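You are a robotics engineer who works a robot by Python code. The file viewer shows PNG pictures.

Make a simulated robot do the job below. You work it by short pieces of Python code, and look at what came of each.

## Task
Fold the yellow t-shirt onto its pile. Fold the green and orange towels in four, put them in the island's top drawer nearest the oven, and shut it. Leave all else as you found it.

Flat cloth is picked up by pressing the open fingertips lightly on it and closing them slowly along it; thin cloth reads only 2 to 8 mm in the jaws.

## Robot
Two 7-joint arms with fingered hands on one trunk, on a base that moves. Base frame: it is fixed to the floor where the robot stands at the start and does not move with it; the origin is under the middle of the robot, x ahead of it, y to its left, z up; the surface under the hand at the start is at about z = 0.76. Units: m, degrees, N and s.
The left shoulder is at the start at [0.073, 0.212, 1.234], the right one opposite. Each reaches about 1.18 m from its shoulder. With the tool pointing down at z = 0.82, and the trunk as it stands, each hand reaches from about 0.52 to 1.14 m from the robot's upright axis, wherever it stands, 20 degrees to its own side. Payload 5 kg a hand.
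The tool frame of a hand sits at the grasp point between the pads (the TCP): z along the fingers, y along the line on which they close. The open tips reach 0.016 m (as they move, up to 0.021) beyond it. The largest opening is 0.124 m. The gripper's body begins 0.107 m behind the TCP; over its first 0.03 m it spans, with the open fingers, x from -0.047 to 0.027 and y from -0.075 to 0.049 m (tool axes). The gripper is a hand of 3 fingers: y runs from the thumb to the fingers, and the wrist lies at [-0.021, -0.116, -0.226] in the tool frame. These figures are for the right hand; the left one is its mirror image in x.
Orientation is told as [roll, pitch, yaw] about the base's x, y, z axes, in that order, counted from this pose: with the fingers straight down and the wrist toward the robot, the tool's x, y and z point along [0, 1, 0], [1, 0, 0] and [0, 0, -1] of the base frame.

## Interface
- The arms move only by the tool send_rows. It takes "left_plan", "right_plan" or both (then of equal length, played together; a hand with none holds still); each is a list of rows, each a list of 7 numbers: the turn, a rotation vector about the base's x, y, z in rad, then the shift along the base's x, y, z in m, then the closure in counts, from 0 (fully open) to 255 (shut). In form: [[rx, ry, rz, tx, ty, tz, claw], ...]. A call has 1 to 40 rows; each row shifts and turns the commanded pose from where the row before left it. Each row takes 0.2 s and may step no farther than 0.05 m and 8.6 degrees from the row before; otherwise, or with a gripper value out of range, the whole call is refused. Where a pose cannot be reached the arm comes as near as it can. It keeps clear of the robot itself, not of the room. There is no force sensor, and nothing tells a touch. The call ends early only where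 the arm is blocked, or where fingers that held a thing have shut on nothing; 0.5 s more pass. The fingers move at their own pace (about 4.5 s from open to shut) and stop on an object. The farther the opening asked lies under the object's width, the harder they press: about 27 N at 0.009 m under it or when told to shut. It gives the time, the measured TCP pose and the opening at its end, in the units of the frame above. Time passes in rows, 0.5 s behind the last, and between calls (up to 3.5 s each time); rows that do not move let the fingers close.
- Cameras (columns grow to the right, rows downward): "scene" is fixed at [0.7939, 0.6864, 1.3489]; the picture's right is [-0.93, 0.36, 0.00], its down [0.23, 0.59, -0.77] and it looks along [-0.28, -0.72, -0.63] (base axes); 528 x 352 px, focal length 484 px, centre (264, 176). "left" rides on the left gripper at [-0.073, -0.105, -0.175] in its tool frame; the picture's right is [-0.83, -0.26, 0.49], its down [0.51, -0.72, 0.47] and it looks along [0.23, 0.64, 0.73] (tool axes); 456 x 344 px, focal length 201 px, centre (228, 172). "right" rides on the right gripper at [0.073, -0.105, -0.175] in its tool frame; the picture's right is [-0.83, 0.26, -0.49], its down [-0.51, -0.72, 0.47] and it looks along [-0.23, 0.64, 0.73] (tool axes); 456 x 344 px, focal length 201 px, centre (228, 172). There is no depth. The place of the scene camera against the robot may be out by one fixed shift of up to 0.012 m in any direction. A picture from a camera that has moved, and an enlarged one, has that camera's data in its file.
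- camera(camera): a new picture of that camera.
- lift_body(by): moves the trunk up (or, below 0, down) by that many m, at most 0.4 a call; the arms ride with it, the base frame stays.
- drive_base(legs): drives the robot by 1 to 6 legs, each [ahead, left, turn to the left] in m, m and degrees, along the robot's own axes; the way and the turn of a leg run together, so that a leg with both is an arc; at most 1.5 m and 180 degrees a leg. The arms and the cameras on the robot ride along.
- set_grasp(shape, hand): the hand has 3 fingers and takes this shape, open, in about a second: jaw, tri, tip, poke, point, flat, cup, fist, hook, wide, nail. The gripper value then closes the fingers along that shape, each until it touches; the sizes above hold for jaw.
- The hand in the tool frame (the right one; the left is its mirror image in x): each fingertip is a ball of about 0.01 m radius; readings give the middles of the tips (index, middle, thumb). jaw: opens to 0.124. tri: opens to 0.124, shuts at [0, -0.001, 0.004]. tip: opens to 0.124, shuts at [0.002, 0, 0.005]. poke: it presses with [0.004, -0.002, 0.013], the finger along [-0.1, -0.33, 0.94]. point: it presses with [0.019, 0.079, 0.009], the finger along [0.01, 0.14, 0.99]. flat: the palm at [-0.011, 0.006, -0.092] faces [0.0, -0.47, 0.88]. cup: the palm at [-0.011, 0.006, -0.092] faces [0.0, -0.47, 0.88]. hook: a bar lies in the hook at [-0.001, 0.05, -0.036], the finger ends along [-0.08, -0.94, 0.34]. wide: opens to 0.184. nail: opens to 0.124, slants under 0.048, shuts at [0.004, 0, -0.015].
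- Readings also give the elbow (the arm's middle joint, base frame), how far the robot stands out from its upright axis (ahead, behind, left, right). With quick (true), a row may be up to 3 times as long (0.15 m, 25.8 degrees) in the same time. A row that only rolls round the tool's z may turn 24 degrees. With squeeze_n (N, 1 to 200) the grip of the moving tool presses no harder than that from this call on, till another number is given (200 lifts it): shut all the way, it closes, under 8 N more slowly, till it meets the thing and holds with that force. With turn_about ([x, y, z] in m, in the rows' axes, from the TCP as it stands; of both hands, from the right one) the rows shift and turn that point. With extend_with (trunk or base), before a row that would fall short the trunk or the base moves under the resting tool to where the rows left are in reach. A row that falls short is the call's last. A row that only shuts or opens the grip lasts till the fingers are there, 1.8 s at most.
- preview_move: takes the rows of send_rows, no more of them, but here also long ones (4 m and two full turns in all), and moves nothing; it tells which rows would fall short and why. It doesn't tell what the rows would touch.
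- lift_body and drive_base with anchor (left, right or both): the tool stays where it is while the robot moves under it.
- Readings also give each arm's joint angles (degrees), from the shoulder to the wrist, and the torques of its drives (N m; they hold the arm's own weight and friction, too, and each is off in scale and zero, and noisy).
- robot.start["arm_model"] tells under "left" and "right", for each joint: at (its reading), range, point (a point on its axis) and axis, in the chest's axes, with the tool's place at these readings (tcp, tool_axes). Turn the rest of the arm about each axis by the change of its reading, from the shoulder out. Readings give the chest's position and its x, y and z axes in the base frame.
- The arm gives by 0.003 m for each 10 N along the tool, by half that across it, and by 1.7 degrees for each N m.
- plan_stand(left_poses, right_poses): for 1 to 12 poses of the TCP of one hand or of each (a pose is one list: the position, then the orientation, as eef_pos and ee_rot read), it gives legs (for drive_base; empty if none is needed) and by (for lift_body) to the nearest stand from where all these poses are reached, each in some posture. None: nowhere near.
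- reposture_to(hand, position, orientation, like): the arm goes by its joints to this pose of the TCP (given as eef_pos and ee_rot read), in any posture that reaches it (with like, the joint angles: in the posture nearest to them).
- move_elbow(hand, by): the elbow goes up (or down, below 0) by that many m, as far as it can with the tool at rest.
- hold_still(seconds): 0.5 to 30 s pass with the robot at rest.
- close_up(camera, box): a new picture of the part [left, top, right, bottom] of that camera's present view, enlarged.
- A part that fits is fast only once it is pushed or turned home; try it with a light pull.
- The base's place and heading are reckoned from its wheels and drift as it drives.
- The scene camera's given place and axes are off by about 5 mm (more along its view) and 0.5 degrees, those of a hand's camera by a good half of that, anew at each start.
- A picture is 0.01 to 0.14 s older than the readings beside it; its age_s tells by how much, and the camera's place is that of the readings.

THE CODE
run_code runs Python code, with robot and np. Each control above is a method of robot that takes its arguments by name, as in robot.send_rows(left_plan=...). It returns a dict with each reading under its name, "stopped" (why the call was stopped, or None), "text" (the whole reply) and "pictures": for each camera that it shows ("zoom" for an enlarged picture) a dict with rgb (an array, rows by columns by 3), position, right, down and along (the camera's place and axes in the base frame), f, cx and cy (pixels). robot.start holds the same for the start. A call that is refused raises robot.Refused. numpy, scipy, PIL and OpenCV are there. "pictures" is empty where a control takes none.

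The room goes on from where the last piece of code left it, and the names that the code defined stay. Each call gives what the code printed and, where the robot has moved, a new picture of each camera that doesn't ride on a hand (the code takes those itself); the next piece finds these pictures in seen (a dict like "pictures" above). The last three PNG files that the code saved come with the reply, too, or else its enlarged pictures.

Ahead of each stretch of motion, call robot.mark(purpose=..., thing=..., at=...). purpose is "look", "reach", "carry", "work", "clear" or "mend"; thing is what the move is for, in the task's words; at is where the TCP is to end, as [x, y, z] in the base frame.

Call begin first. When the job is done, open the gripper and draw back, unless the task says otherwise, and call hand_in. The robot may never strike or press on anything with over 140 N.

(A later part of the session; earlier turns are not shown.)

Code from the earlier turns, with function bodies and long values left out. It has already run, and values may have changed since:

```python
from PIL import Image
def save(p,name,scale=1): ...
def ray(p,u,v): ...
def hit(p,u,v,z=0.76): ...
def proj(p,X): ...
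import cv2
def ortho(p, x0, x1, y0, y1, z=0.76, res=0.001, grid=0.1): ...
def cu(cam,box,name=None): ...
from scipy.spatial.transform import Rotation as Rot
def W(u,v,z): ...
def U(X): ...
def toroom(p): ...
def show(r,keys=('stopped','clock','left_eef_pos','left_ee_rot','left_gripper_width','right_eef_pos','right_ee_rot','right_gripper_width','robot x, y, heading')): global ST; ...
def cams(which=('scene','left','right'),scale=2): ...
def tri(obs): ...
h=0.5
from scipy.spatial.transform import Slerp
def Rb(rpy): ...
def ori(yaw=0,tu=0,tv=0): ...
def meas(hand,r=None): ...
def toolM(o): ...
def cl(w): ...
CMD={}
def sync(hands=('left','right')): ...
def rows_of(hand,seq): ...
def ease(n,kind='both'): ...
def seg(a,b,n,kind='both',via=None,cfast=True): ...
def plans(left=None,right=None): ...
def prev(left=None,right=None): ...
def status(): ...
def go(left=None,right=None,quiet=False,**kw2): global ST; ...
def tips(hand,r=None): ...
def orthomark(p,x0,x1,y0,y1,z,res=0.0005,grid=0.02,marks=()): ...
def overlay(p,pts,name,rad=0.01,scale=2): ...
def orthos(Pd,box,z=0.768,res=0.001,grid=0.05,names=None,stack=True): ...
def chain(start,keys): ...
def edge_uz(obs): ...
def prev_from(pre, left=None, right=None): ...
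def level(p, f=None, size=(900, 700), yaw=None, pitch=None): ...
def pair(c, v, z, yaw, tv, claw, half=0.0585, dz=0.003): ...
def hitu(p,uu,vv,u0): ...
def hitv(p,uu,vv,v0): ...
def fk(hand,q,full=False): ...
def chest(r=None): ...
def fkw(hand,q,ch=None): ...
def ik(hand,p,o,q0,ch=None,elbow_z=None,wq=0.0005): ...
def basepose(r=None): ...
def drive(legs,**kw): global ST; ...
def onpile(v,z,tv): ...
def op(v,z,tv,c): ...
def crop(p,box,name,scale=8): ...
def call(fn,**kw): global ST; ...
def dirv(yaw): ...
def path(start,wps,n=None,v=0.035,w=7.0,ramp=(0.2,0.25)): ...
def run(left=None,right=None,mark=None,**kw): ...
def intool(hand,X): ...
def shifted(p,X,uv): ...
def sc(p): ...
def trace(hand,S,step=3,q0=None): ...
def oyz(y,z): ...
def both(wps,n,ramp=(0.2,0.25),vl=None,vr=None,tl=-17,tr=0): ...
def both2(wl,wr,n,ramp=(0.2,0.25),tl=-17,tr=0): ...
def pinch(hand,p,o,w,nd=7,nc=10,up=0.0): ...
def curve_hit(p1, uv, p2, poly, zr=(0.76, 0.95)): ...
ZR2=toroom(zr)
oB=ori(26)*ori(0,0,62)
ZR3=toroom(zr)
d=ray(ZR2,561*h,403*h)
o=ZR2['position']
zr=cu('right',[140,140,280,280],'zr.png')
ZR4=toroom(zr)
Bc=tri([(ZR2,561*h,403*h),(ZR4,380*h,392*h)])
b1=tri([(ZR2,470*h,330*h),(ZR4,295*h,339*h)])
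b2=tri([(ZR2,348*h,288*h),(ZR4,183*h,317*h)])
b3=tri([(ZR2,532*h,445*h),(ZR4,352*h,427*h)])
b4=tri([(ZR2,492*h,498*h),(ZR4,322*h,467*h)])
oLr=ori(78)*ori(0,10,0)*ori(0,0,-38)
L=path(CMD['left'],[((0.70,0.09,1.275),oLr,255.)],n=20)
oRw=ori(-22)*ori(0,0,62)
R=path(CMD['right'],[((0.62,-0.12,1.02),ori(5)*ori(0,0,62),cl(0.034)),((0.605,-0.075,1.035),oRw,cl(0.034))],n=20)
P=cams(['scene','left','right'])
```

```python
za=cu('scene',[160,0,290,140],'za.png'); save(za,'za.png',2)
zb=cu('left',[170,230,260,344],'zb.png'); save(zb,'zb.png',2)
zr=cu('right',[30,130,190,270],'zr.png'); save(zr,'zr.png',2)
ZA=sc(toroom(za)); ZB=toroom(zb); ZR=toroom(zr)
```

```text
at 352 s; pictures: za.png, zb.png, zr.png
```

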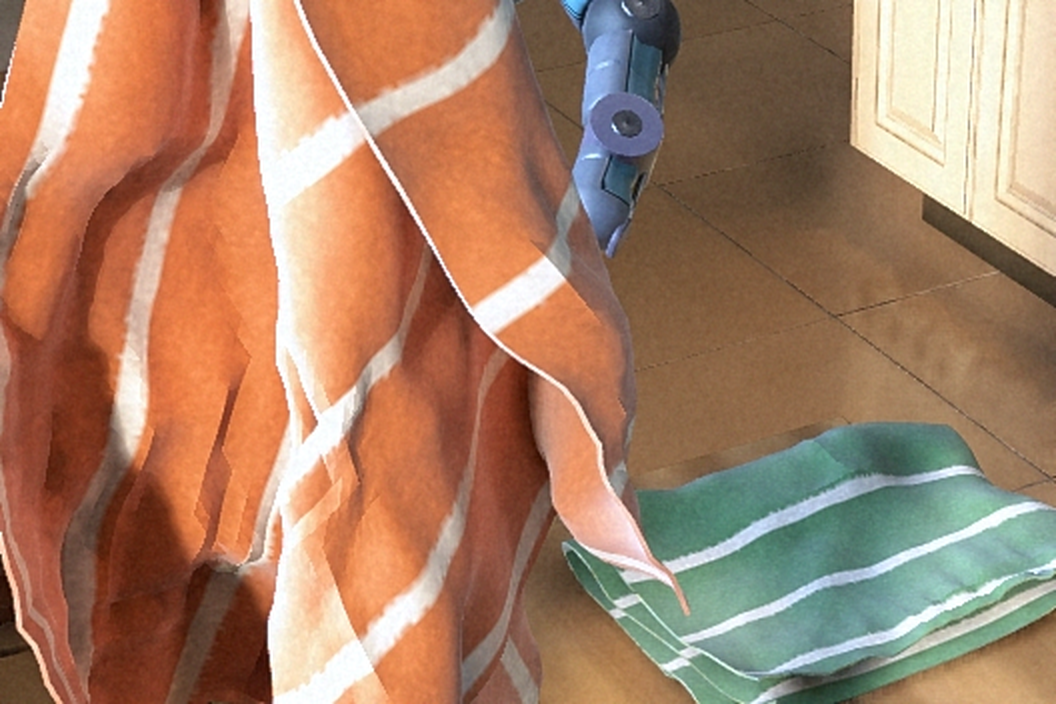

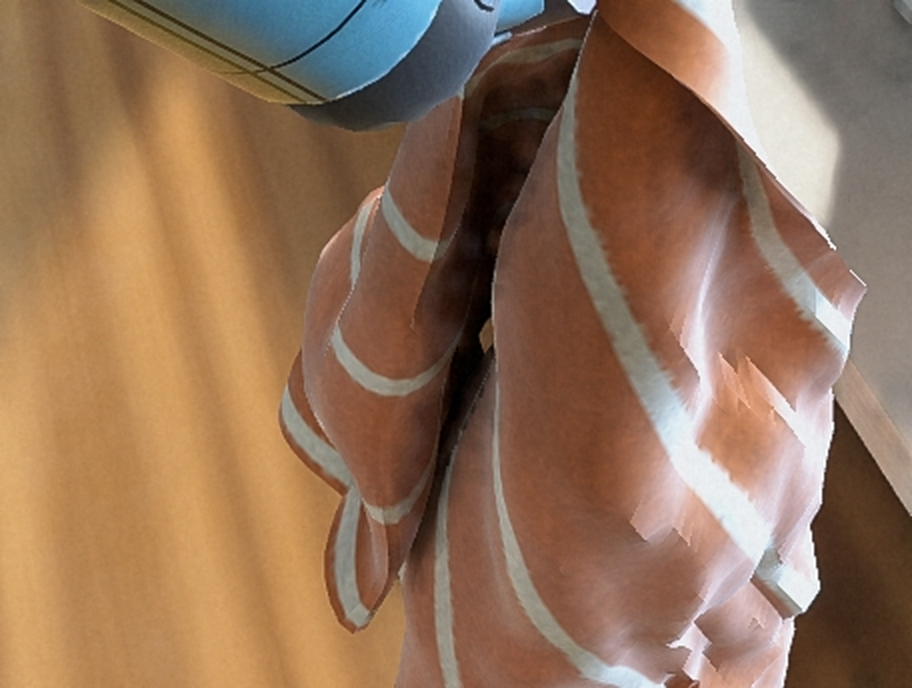

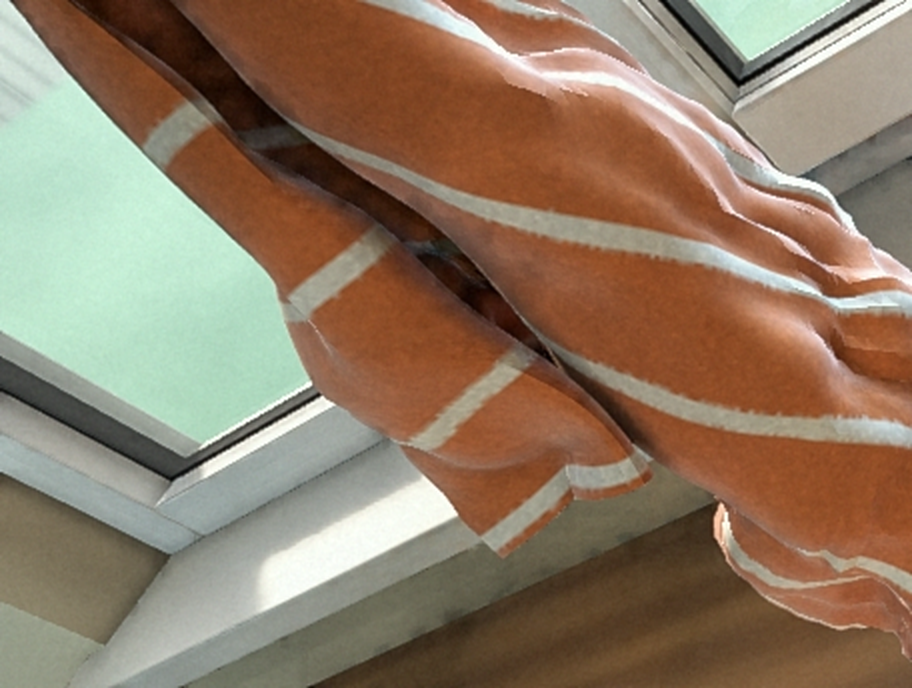

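```python
Cc=tri([(ZA,688*h,613*h),(ZR,502*h,558*h)]); print('C',Cc)
print('C with left',tri([(ZA,688*h,613*h),(ZR,502*h,558*h),(ZB,279*h,420*h)]))
print('s7 at edge',tri([(ZA,675*h,580*h),(ZR,488*h,542*h)]))
print('s6 at edge',tri([(ZA,605*h,470*h),(ZR,405*h,445*h)]))
print('s5 at edge',tri([(ZA,483*h,322*h),(ZR,285*h,312*h)]))
print('long edge bend',tri([(ZA,580*h,545*h),(ZR,573*h,498*h)]))
print('long edge lobe',tri([(ZB,355*h,630*h),(ZR,652*h,478*h)]))
print('bend2',tri([(ZB,343*h,495*h),(ZR,573*h,498*h)]))
print('B',tri([(sc(toroom(P['scene'])),318*h,347*h),(toroom(P['left']),548*h,660*h)]))
```

```text
C (array([0.65651052, 0.12687502, 1.02096079]), [[1.6, 0.3], [0.8, -1.2]])
C with left (array([0.65685236, 0.12743794, 1.02106711]), [[1.5, 0.8], [0.2, -1.4], [-0.1, 0.7]])
s7 at edge (array([0.65757061, 0.12400767, 1.02896685]), [[3.1, 0.5], [1.5, -2.4]])
s6 at edge (array([0.67489058, 0.12708112, 1.0648292 ]), [[7.1, 1.6], [3.0, -5.2]])
s5 at edge (array([0.70459073, 0.13978012, 1.11213089]), [[15.4, 6.4], [4.7, -10.7]])
long edge bend (array([0.66636699, 0.09479052, 1.02508469]), [[7.2, 1.7], [2.9, -5.7]])
long edge lobe (array([0.65966621, 0.06823669, 1.02039987]), [[2.1, 1.0], [-1.6, 1.6]])
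bend2 (array([0.66696946, 0.10053058, 1.02162272]), [[-0.6, -0.2], [0.5, -0.5]])
B (array([0.78660208, 0.03547762, 0.93205269]), [[-17.1, -3.0], [-11.2, 1.1]])
at 352 s; pictures: none, as the robot has not moved
```

```python
def oLy(y,t=-38,tu=10): return ori(y)*ori(0,tu,0)*ori(0,0,t)
L=path(CMD['left'],[((0.66,0.09,1.28),oLy(0),255.),((0.60,0.085,1.275),oLy(-80,-30,10),255.)],n=30,ramp=(0.2,0.3))
oC=ori(22)*ori(0,0,64)
R=path(CMD['right'],[((0.61,-0.13,1.035),ori(0)*ori(0,0,58),cl(0.034)),((0.675,-0.095,1.035),oC,cl(0.034))],n=30)
prev(L,R); q=trace('left',L,6); q=trace('right',R,4)
```

```text
left_plan 30 max step 0.005 6.5
right_plan 30 max step 0.007 1.8
every row is in reach
left fingertips at the last pose, as now bent (base frame): [[0.574, 0.156, 1.276], [0.595, 0.167, 1.265], [0.577, 0.177, 1.272]]
right fingertips at the last pose, as now bent (base frame): [[0.701, 0.025, 1.04], [0.706, 0.016, 1.019], [0.657, -0.007, 1.033]]
0 [0.699 0.09  1.275] q [ 134.   16.  -87.   98.   47. -109.  140.] err 0.0 0.0 elbow [0.32 0.38 1.37] wrist [ 0.51 -0.01  1.42]
6 [0.686 0.09  1.278] q [131.  29. -84. 107.  48. -84. 121.] err 0.0 0.0 elbow [0.26 0.47 1.34] wrist [0.48 0.09 1.42]
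12 [0.665 0.09  1.28 ] q [126.  39. -78. 104.  73. -52.  76.] err 0.0 0.0 elbow [0.21 0.53 1.3 ] wrist [0.5  0.22 1.42]
18 [0.639 0.089 1.279] q [116.  33. -64.  87. 112. -62.  14.] err 0.0 0.0 elbow [0.25 0.51 1.24] wrist [0.59 0.29 1.43]
24 [0.612 0.086 1.277] q [116.  22. -59.  68. 127. -89. -18.] err 0.0 0.0 elbow [0.31 0.43 1.24] wrist [0.68 0.28 1.43]
29 [0.6   0.085 1.275] q [ 117.   17.  -59.   62.  129. -100.  -27.] err 0.0 0.0 elbow [0.33 0.4  1.25] wrist [0.7  0.25 1.44]
0 [ 0.605 -0.078  1.035] q [ 86.  75. -73. 135.  11. -48. 147.] err 0.0 0.0 elbow [ 0.27 -0.64  1.16] wrist [ 0.42 -0.23  1.12]
4 [ 0.605 -0.096  1.035] q [ 87.  79. -74. 133.  15. -39. 142.] err 0.0 0.0 elbow [ 0.24 -0.66  1.18] wrist [ 0.43 -0.26  1.13]
8 [ 0.607 -0.118  1.035] q [ 90.  82. -76. 130.  26. -27. 130.] err 0.0 0.0 elbow [ 0.22 -0.67  1.2 ] wrist [ 0.46 -0.3   1.13]
12 [ 0.609 -0.129  1.035] q [ 95.  84. -80. 125.  48. -19. 106.] err 0.0 0.0 elbow [ 0.22 -0.67  1.21] wrist [ 0.48 -0.33  1.13]
16 [ 0.615 -0.129  1.035] q [ 99.  82. -84. 120.  82. -15.  71.] err 0.0 0.0 elbow [ 0.23 -0.67  1.21] wrist [ 0.52 -0.34  1.13]
20 [ 0.634 -0.122  1.035] q [ 93.  79. -77. 113. 117. -19.  33.] err 0.0 0.0 elbow [ 0.25 -0.66  1.19] wrist [ 0.56 -0.35  1.13]
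24 [ 0.658 -0.108  1.035] q [ 89.  73. -70. 105. 131. -27.  17.] err 0.0 0.0 elbow [ 0.28 -0.63  1.17] wrist [ 0.61 -0.34  1.12]
28 [ 0.673 -0.096  1.035] q [ 88.  70. -68. 100. 135. -32.  12.] err 0.0 0.0 elbow [ 0.3  -0.62  1.15] wrist [ 0.64 -0.34  1.12]
29 [ 0.675 -0.095  1.035] q [ 88.  69. -68.  99. 135. -32.  11.] err 0.0 0.0 elbow [ 0.3  -0.61  1.15] wrist [ 0.65 -0.33  1.11]
at 352 s; pictures: scene
```

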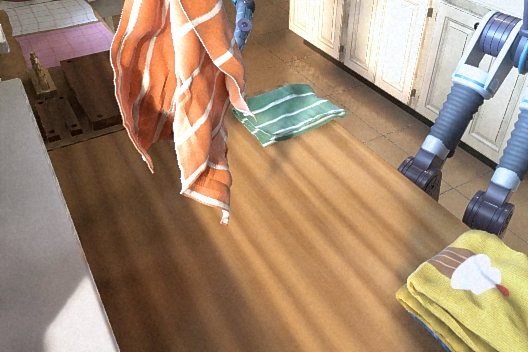

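```python
ok=run(L,R,mark=('mend','orange towel',(0.675,-0.095,1.035)))
robot.hold_still(seconds=1.5)
P=cams(['scene','left','right'])
za=cu('scene',[160,0,330,170],'za.png'); save(za,'za.png',2)
zr=cu('right',[80,110,250,280],'zr.png'); save(zr,'zr.png',2)
ZA=sc(toroom(za)); ZR=toroom(zr)
```

```text
left_plan 30 max step 0.005 6.5
right_plan 30 max step 0.007 1.8
every row is in reach
left fingertips at the last pose, as now bent (base frame): [[0.574, 0.156, 1.276], [0.595, 0.167, 1.265], [0.577, 0.177, 1.272]]
right fingertips at the last pose, as now bent (base frame): [[0.701, 0.025, 1.04], [0.706, 0.016, 1.019], [0.657, -0.007, 1.033]]
left uvz [0.6004 0.0851 1.2742] err mm [ 0.4  0.1 -0.8] rot err [-0.2  0.3  0.1] w 0.0014 
   q [118.1, 17.7, -62.0, 61.8, 131.6, -98.6, -28.3] tq [53.56, 3.62, 17.23, 0.86, 1.45, 0.59, 0.4] 
   tips [[-0.01, 0.0117, 0.005], [0.0147, 0.005, 0.0023], [-0.0012, -0.0076, 0.0024]] elbow [0.326 0.4   1.257]
right uvz [ 0.6761 -0.0944  1.0344] err mm [ 1.1  0.6 -0.6] rot err [-0.1  0.1  0. ] w 0.0325 
   q [91.1, 69.3, -71.3, 99.3, 137.3, -31.8, 10.0] tq [37.32, 9.08, 16.51, 5.28, 1.05, 0.86, -0.13] 
   tips [[0.0089, 0.0269, 0.0051], [-0.015, 0.0279, 0.004], [-0.0003, -0.0268, 0.0036]] elbow [ 0.306 -0.613  1.156]
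stopped None clock 358.6 chest [-0.056 -0.04   1.244]
at 360 s; pictures: scene, right.png, za.png, zr.png
```

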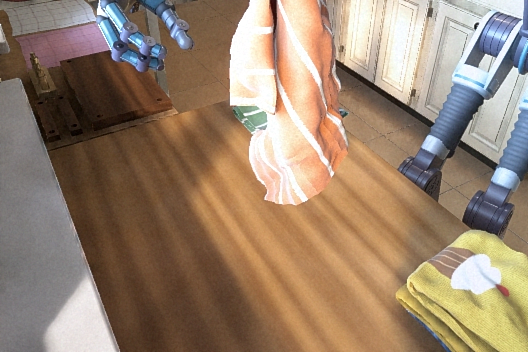

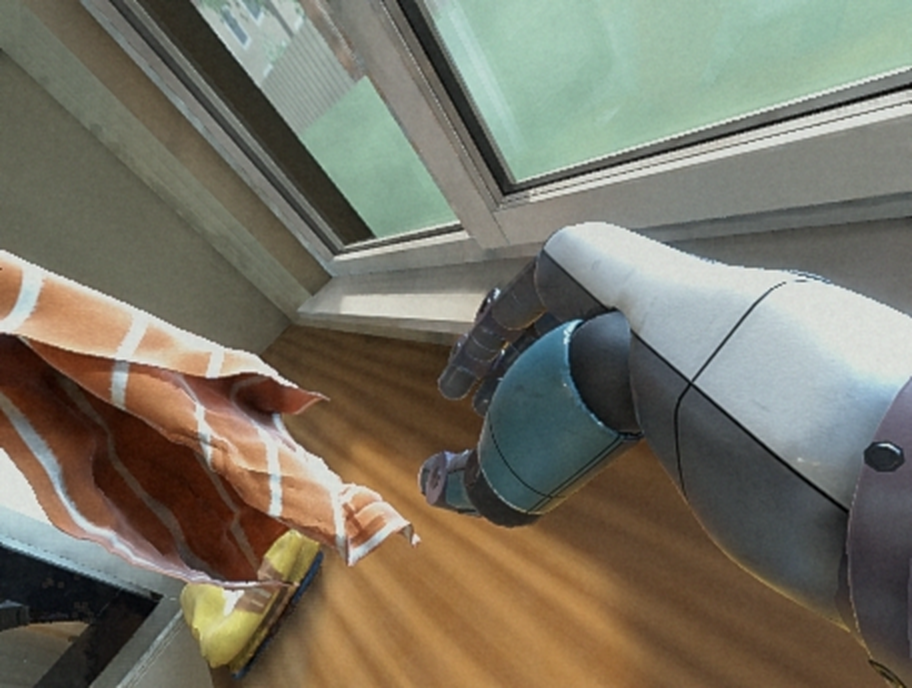

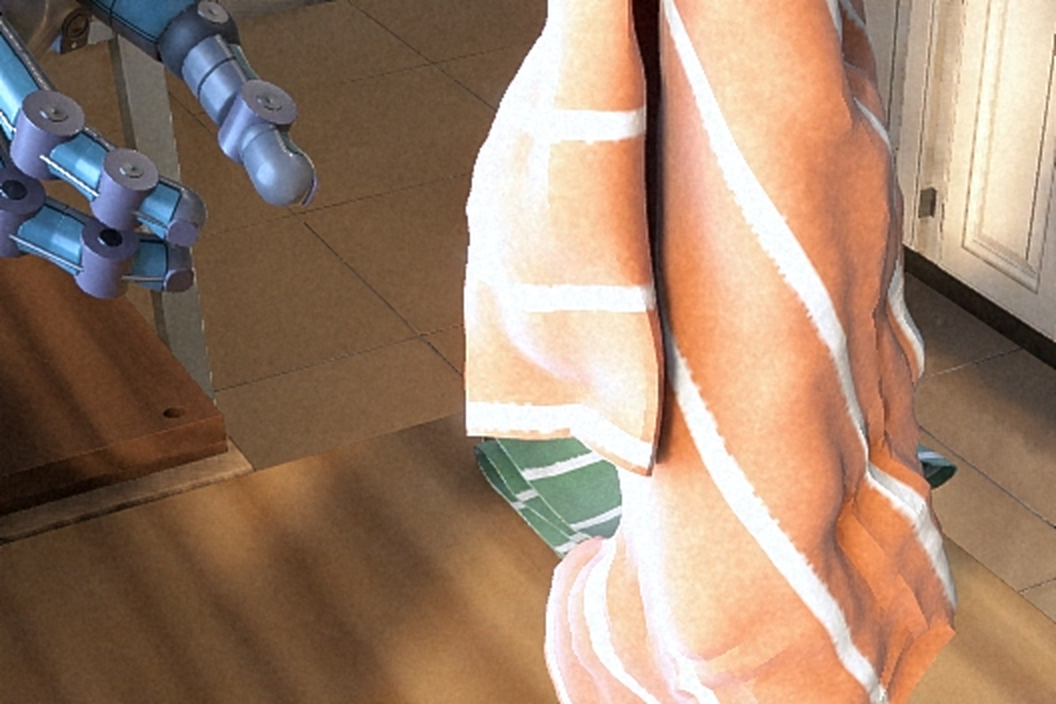

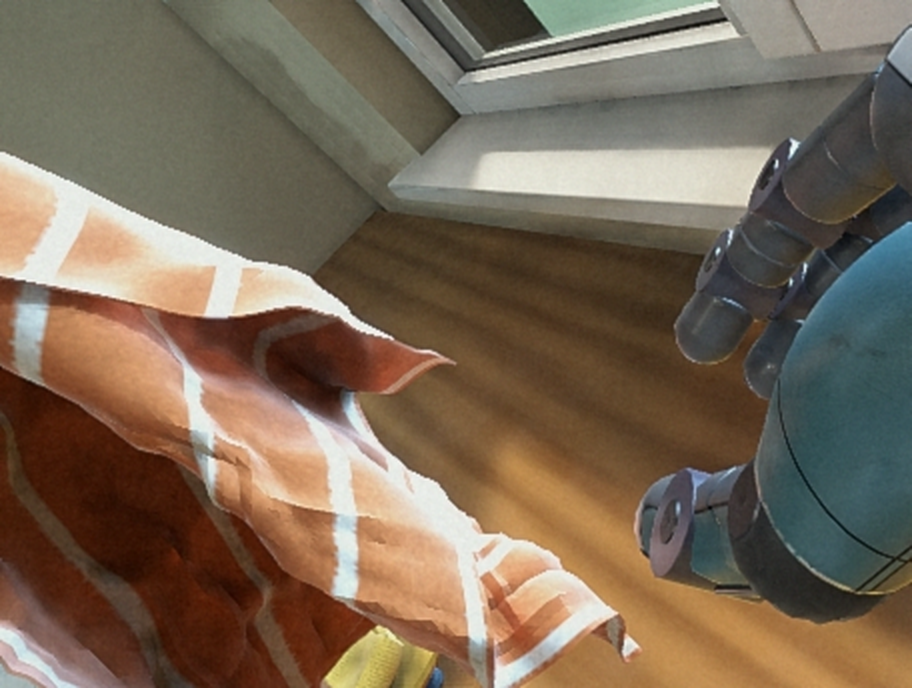

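```python
Cc=tri([(ZA,467*h,436*h),(ZR,456*h,363*h)]); print('C',Cc)
c1=tri([(ZA,575*h,436*h),(ZR,388*h,393*h)]); print('long bend',c1)
c2=tri([(ZA,467*h,290*h),(ZR,322*h,313*h)]); print('s6 at edge',c2)
print('s5',tri([(ZA,492*h,125*h),(ZR,220*h,315*h)]))
print('body s7',tri([(ZA,560*h,560*h),(ZR,485*h,685*h)]))
Lc=toroom(P['left']); im=cv2.resize(P['left']['rgb'],None,fx=2,fy=2); uv=proj(Lc,Cc[0])*2; cv2.circle(im,(int(uv[0]),int(uv[1])),6,(255,0,0),2); Image.fromarray(im).save('o.png')
```

```text
C (array([0.66627131, 0.07517388, 1.02081167]), [[2.4, -0.9], [1.7, -1.0]])
long bend (array([0.64099033, 0.09799154, 1.0253737 ]), [[1.8, -0.9], [1.4, -0.6]])
s6 at edge (array([0.65601971, 0.07533828, 1.07269831]), [[14.4, -8.2], [13.0, -5.2]])
s5 (array([0.6320095 , 0.04107601, 1.10616986]), [[9.9, -8.5], [13.8, -3.1]])
body s7 (array([0.59269642, 0.03088594, 0.9345652 ]), [[24.4, -13.9], [23.7, -16.0]])
at 360 s; pictures: o.png
```

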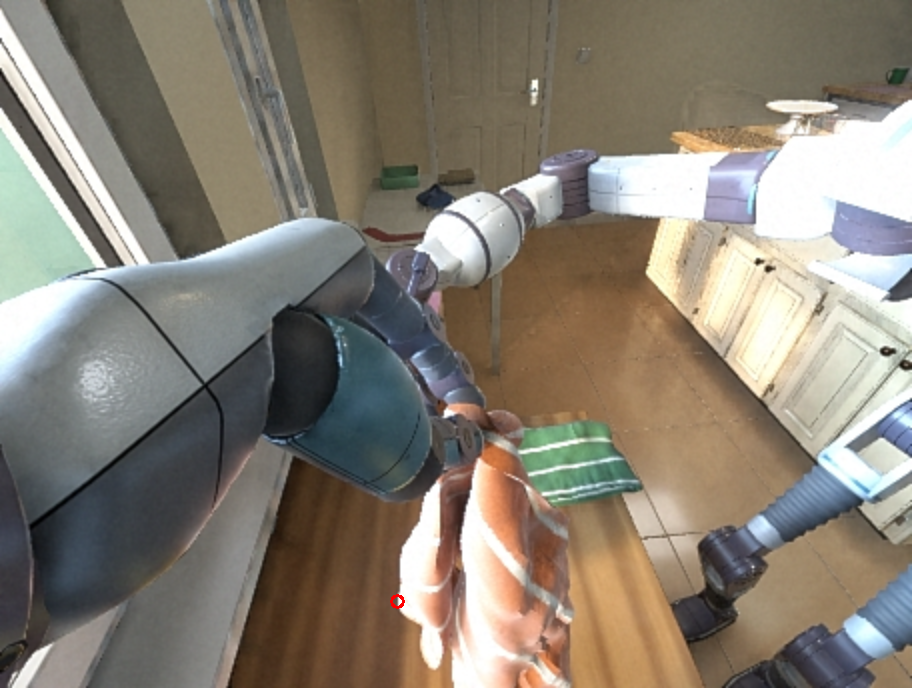

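```python
oC=ori(36)*ori(0,0,64); MC=toolM(oC)
G=Cc[0]+0.018*(np.array([-0.73,0.66,0.13])+np.array([-0.35,-0.1,0.93]))-0.002*MC[:,2]; print(G)
R=path(CMD['right'],[(G-0.06*MC[:,2]+[0,0,-0.012],oC,cl(0.038)),(G,oC,cl(0.038))],n=13)
R+=[(G,oC,255.)]*2
ok=run(None,R,mark=('reach','orange towel',G))
zr=cu('right',[140,130,300,290],'zr.png'); save(zr,'zr.png',2)
za=cu('scene',[160,0,330,170],'za.png'); save(za,'za.png',2)
```

```text
[0.64788791 0.0837996  1.04076841]
right_plan 15 max step 0.018 2.1
every row is in reach
right fingertips at the last pose, as now bent (base frame): [[0.643, 0.202, 1.046], [0.65, 0.194, 1.025], [0.608, 0.161, 1.039]]
left uvz [0.6002 0.0851 1.2743] err mm [ 0.2  0.1 -0.7] rot err [-0.1  0.2  0.2] w 0.0014 
   q [118.0, 17.7, -62.1, 61.9, 131.6, -98.5, -28.3] tq [53.78, 3.8, 17.03, 0.54, 1.53, 0.47, 0.36] 
   tips [[-0.01, 0.0117, 0.005], [0.0147, 0.005, 0.0023], [-0.0012, -0.0076, 0.0024]] elbow [0.326 0.4   1.257]
right uvz [0.6485 0.084  1.0405] err mm [ 0.6  0.2 -0.3] rot err [-0.2  0.1 -0.1] w 0.0 
   q [98.2, 51.7, -76.8, 94.3, 132.2, -35.0, 13.8] tq [47.14, 2.9, 16.81, 5.1, 1.17, 0.96, -0.07] 
   tips [[0.009, 0.0057, 0.0053], [-0.0148, 0.0034, 0.0042], [-0.0025, -0.0079, 0.0037]] elbow [ 0.405 -0.503  1.138]
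stopped None clock 365.4 chest [-0.056 -0.04   1.246]
at 366 s; pictures: scene, zr.png, za.png
```

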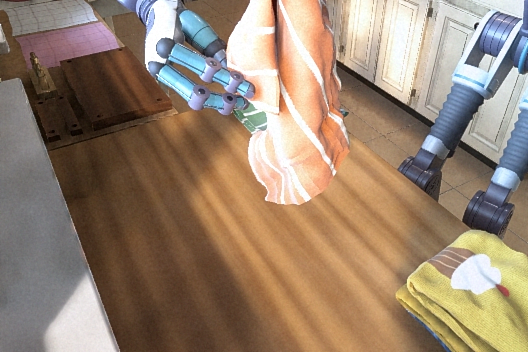

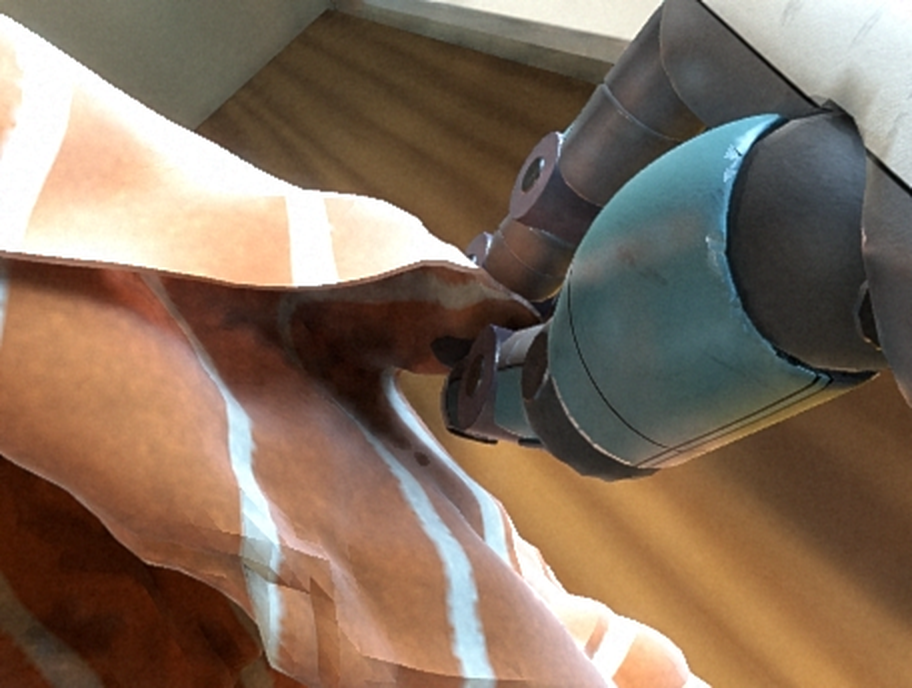

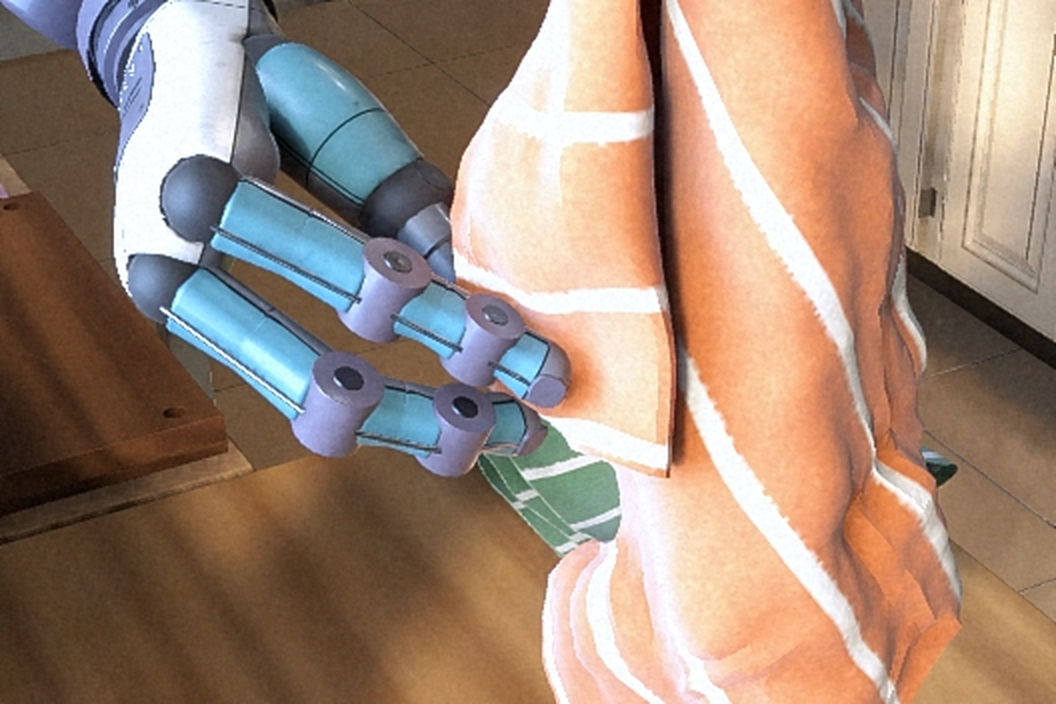

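```python
oLs=ori(0,5,0)*ori(0,0,-15); oRs=ori(0,5,0)*ori(0,0,5)
N=22
pl0=CMD['left'][0]; pr0=CMD['right'][0]; pl1=np.array([0.735,0.158,1.21]); pr1=np.array([0.735,-0.087,1.21])
L=seg(CMD['left'],(pl1,oLs,255.),N,'both')
d0=pr0-pl0; d1=pr1-pl1; sl=Slerp([0,1],Rot.concatenate([CMD['right'][1],oRs])); R=[]
for i,t in enumerate(ease(N,'both')):
    t=min(t,1); d=d0*(1-t)+d1*t+np.array([0.03,0,0])*np.sin(np.pi*t); d*=( (np.linalg.norm(d0)*(1-t)+np.linalg.norm(d1)*t)-0.010*np.sin(np.pi*t))/np.linalg.norm(d)
    R.append((L[i][0]+d,sl(t),255.))
q=trace('left',L,7); q=trace('right',R,7)
run(L,R,mark=('work','orange towel',(0.735,0.035,1.21)))
robot.hold_still(seconds=1.0)
P=cams(['scene','left','right'])
```

```text
0 [0.603 0.087 1.273] q [118.  18. -62.  62. 131. -97. -28.] err 0.0 0.0 elbow [0.32 0.4  1.26] wrist [0.7  0.26 1.44]
7 [0.644 0.109 1.254] q [119.  26. -66.  72. 120. -80. -12.] err 0.0 0.0 elbow [0.29 0.46 1.26] wrist [0.66 0.29 1.43]
14 [0.699 0.138 1.228] q [123.  32. -75.  83.  98. -63.  20.] err 0.0 0.0 elbow [0.25 0.5  1.29] wrist [0.61 0.28 1.42]
21 [0.735 0.158 1.21 ] q [127.  32. -83.  86.  79. -62.  48.] err 0.0 0.0 elbow [0.25 0.49 1.31] wrist [0.6  0.24 1.41]
0 [0.653 0.08  1.04 ] q [ 99.  52. -78.  94. 131. -35.  15.] err 0.0 0.0 elbow [ 0.4  -0.5   1.14] wrist [ 0.68 -0.16  1.13]
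7 [0.716 0.009 1.057] q [115.  56. -90.  95. 108. -37.  36.] err 0.0 0.0 elbow [ 0.4  -0.53  1.22] wrist [ 0.69 -0.19  1.21]
14 [ 0.742 -0.08   1.15 ] q [133.  59. -96. 101.  81. -58.  60.] err 0.0 0.0 elbow [ 0.38 -0.55  1.31] wrist [ 0.64 -0.2   1.35]
21 [ 0.735 -0.087  1.21 ] q [142.  53. -99. 104.  70. -75.  70.] err 0.0 0.0 elbow [ 0.39 -0.51  1.36] wrist [ 0.6  -0.13  1.42]
left_plan 22 max step 0.01 5.0
right_plan 22 max step 0.021 4.2
every row is in reach
left fingertips at the last pose, as now bent (base frame): [[0.717, 0.253, 1.207], [0.708, 0.277, 1.203], [0.697, 0.26, 1.207]]
right fingertips at the last pose, as now bent (base frame): [[0.744, 0.031, 1.205], [0.747, 0.007, 1.204], [0.733, 0.018, 1.205]]
left uvz [0.7354 0.1573 1.2096] err mm [ 0.4 -0.7 -0.4] rot err [-0.1 -0.2 -0.1] w 0.0014 
   q [127.2, 32.0, -83.5, 86.6, 79.1, -61.5, 48.3] tq [49.76, 4.52, 20.87, -4.61, -1.07, 0.79, 0.3] 
   tips [[-0.01, 0.0117, 0.005], [0.0149, 0.0059, 0.0028], [-0.0012, -0.0076, 0.0024]] elbow [0.253 0.493 1.313]
right uvz [ 0.7354 -0.0864  1.2097] err mm [ 0.4  0.6 -0.3] rot err [ 0.1 -0.2  0. ] w 0.0 
   q [143.2, 52.7, -101.2, 104.0, 70.1, -74.2, 70.6] tq [44.86, -6.74, 15.46, -7.49, -1.82, 0.4, -0.1] 
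   tips [[0.009, 0.0057, 0.0053], [-0.015, 0.0029, 0.0036], [-0.0007, -0.007, 0.0033]] elbow [ 0.387 -0.513  1.368]
stopped None clock 370.5 chest [-0.057 -0.04   1.246]
at 373 s; pictures: scene, scene.png, left.png, right.png
```

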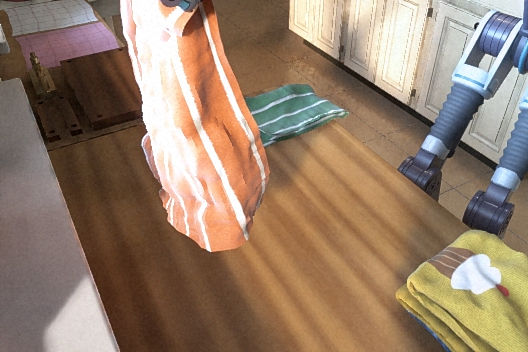

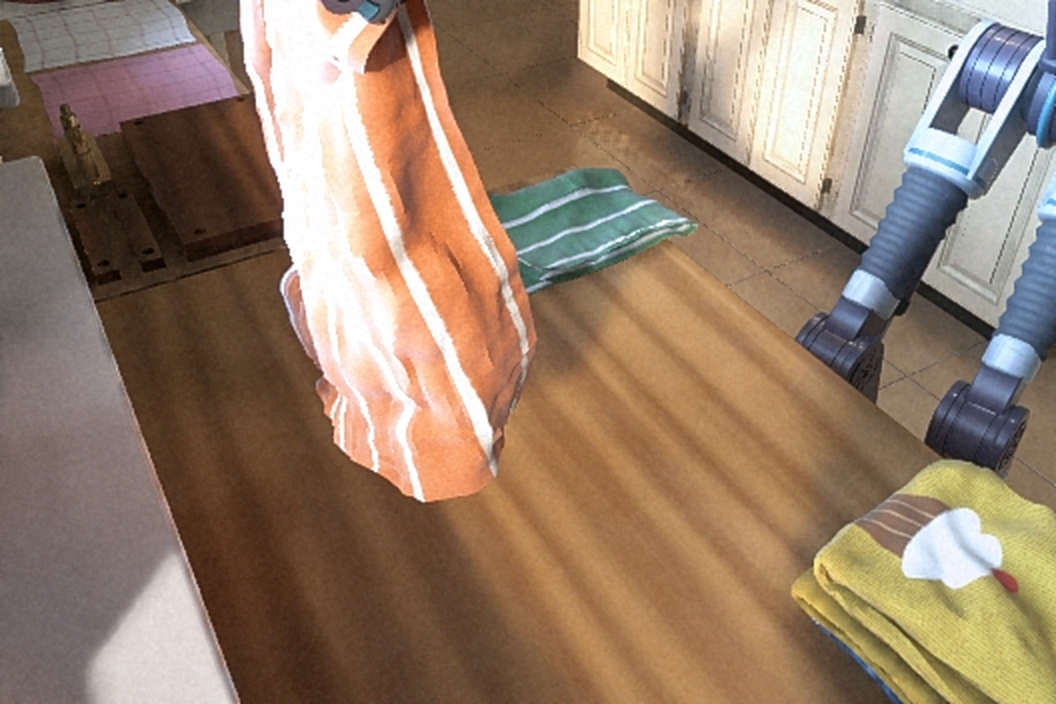

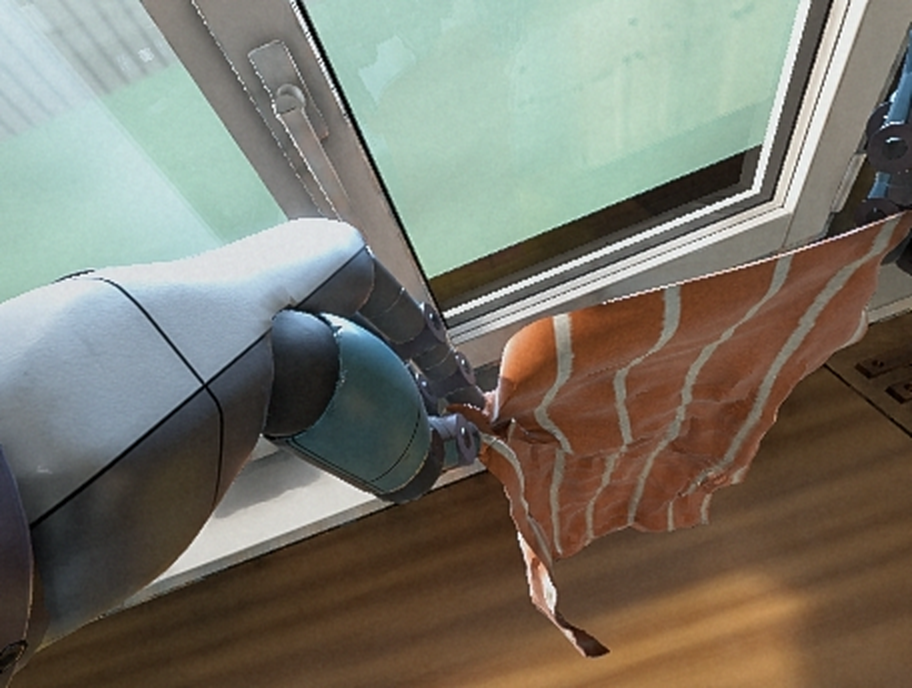

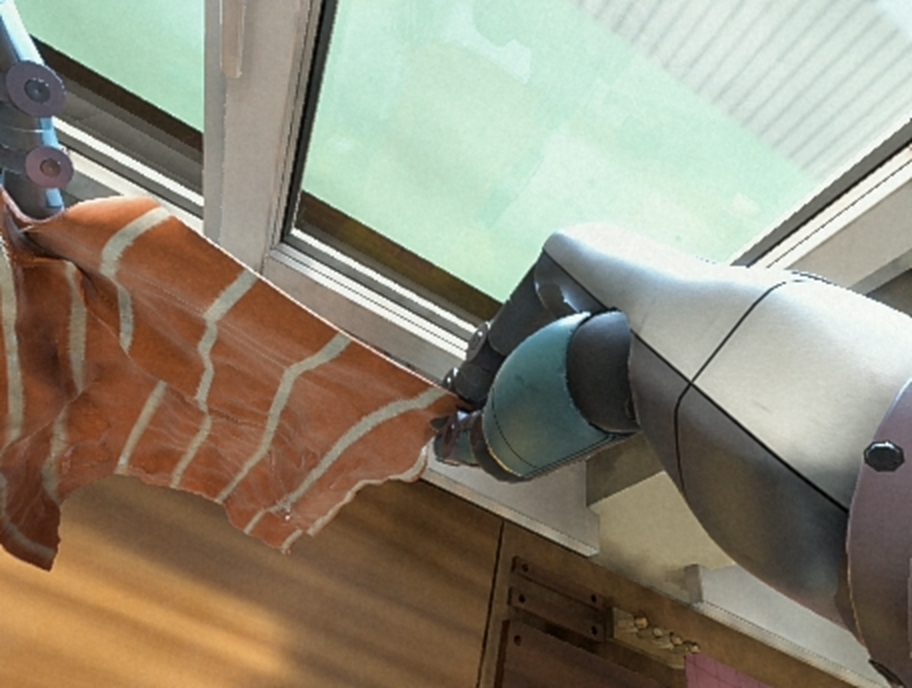

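```python
oLw=ori(-8)*ori(0,0,-58); oRh=ori(0,8,0)*ori(0,0,25)
N=14
pl0=CMD['left'][0]; pr0=CMD['right'][0]; pl1=np.array([0.665,0.085,1.045]); pr1=np.array([0.665,0.015,1.27])
R=seg(CMD['right'],(pr1,oRh,255.),N,'both')
d0=pl0-pr0; d1=pl1-pr1; sl=Slerp([0,1],Rot.concatenate([CMD['left'][1],oLw])); L=[]
for i,t in enumerate(ease(N,'both')):
    t=min(t,1); d=d0*(1-t)+d1*t; d*=((np.linalg.norm(d0)*(1-t)+np.linalg.norm(d1)*t)-0.012*np.sin(np.pi*t))/np.linalg.norm(d)
    L.append((R[i][0]+d,sl(t),255.))
L+=[(pl1,oLw,cl(0.036))]*4
L+=path(L[-1],[((0.668,0.16,1.045),oLw,cl(0.036))],n=6)
q=trace('left',L,6); q=trace('right',R,7)
run(L,R,mark=('mend','orange towel',(0.668,0.16,1.045)))
robot.hold_still(seconds=1.5)
P=cams(['scene','left','right'])
```

```text
0 [0.732 0.16  1.203] q [126.  33. -83.  87.  80. -61.  48.] err 0.0 0.0 elbow [0.25 0.5  1.31] wrist [0.6  0.25 1.4 ]
6 [0.7   0.15  1.107] q [112.  39. -78.  91.  91. -47.  43.] err 0.0 0.0 elbow [0.21 0.54 1.21] wrist [0.59 0.31 1.27]
12 [0.668 0.09  1.047] q [ 98.  39. -72.  92. 105. -38.  34.] err 0.0 0.0 elbow [0.2  0.53 1.12] wrist [0.58 0.3  1.15]
18 [0.665 0.094 1.045] q [ 97.  39. -71.  92. 108. -38.  32.] err 0.0 0.0 elbow [0.2  0.53 1.11] wrist [0.58 0.31 1.15]
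23 [0.668 0.16  1.045] q [ 95.  42. -67.  88. 114. -43.  24.] err 0.0 0.0 elbow [0.17 0.54 1.1 ] wrist [0.58 0.38 1.15]
0 [ 0.732 -0.083  1.212] q [ 143.   53. -101.  104.   70.  -74.   71.] err 0.0 0.0 elbow [ 0.39 -0.51  1.37] wrist [ 0.6  -0.13  1.42]
7 [ 0.693 -0.026  1.246] q [143.  53. -97. 110.  71. -70.  81.] err 0.0 0.0 elbow [ 0.38 -0.52  1.37] wrist [ 0.55 -0.11  1.44]
13 [0.665 0.015 1.27 ] q [143.  53. -95. 113.  70. -67.  89.] err 0.0 0.0 elbow [ 0.39 -0.51  1.37] wrist [ 0.52 -0.1   1.45]
left_plan 24 max step 0.023 4.1
right_plan 24 max step 0.013 1.9
every row is in reach
left fingertips at the last pose, as now bent (base frame): [[0.649, 0.244, 1.05], [0.644, 0.26, 1.03], [0.63, 0.252, 1.044]]
right fingertips at the last pose, as now bent (base frame): [[0.66, 0.123, 1.268], [0.662, 0.1, 1.26], [0.649, 0.11, 1.264]]
left uvz [0.6681 0.1602 1.0444] err mm [ 0.1  0.2 -0.6] rot err [-0.2  0.   0.2] w 0.0372 
   q [94.7, 41.9, -66.7, 88.1, 113.9, -42.6, 23.6] tq [46.31, 8.61, 21.38, 1.94, 0.84, 1.04, 0.22] 
   tips [[-0.0087, 0.0281, 0.0053], [0.0153, 0.0276, 0.0047], [0.0004, -0.0292, 0.0034]] elbow [0.173 0.545 1.103]
right uvz [0.6655 0.0155 1.2694] err mm [ 0.5  0.5 -0.6] rot err [0.1 0.2 0. ] w 0.0 
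   q [143.0, 52.8, -94.8, 113.0, 70.2, -66.4, 88.7] tq [43.0, -7.02, 15.58, -7.29, -1.47, 0.93, 0.02] 
   tips [[0.0083, 0.0049, 0.0061], [-0.015, 0.0029, 0.0036], [-0.002, -0.0078, 0.0036]] elbow [ 0.386 -0.513  1.371]
stopped None clock 379.3 chest [-0.056 -0.04   1.246]
at 382 s; pictures: scene, scene.png, left.png, right.png
```

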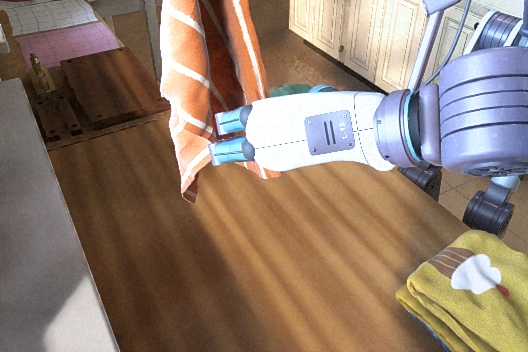

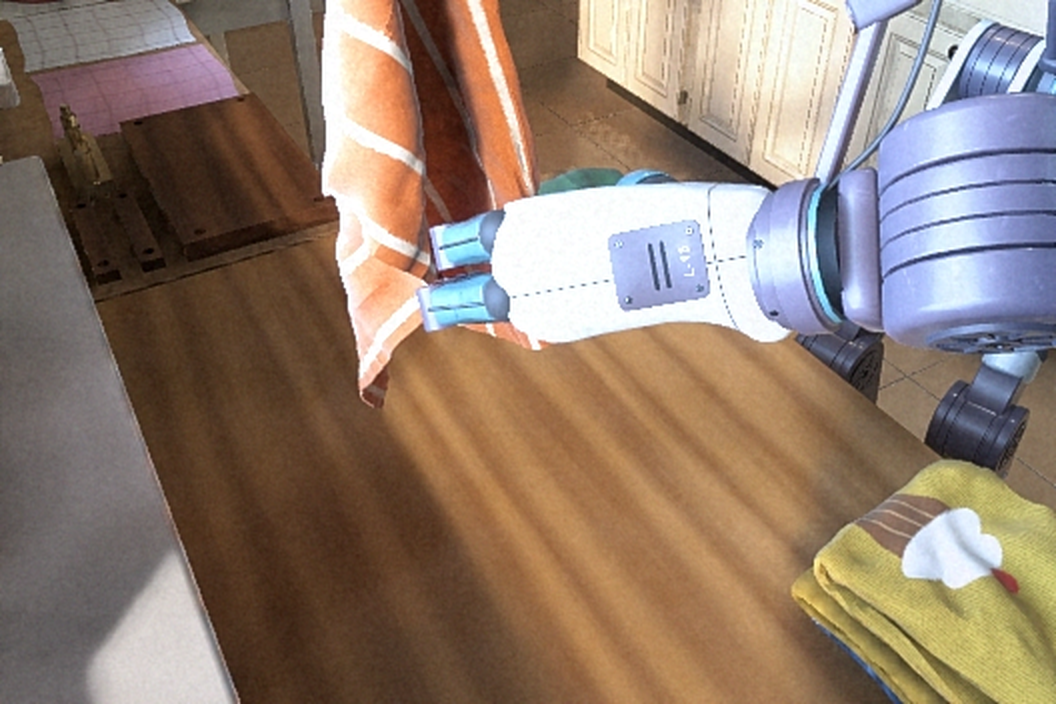

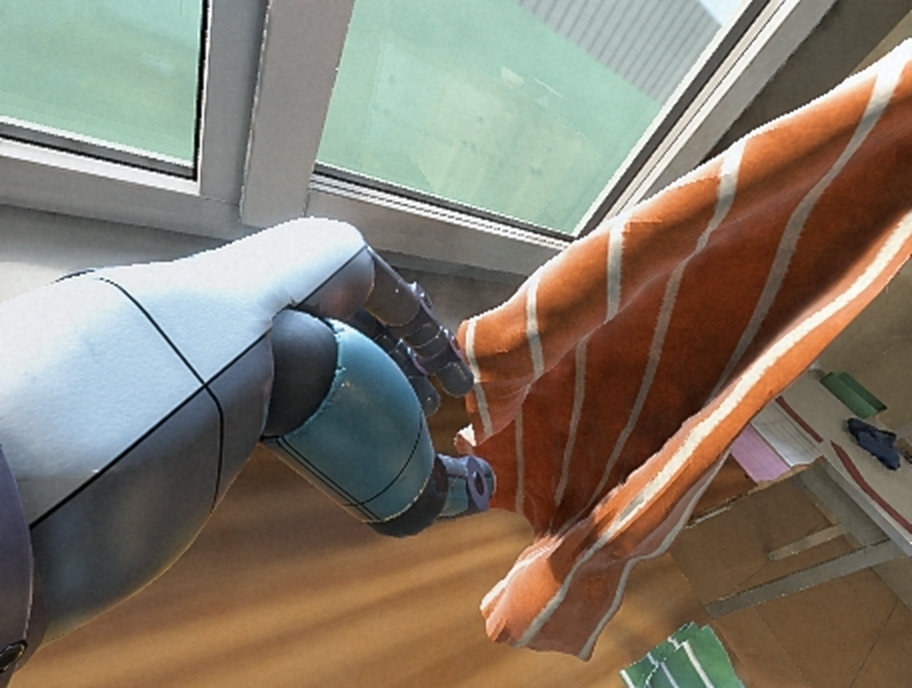

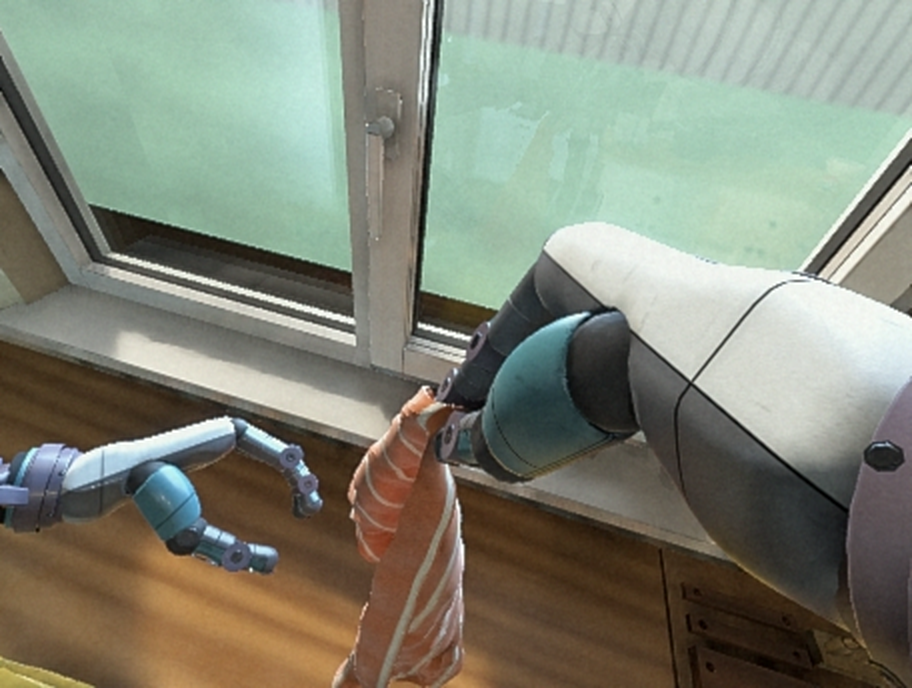

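```python
za=cu('scene',[130,40,270,210],'za.png'); save(za,'za.png',2)
zb=cu('left',[200,100,340,260],'zb.png'); save(zb,'zb.png',2)
zr=cu('right',[150,185,250,305],'zr.png'); save(zr,'zr.png',2)
ZA=sc(toroom(za)); ZB=toroom(zb); ZR=toroom(zr)
```

```text
at 384 s; pictures: za.png, zb.png, zr.png
```

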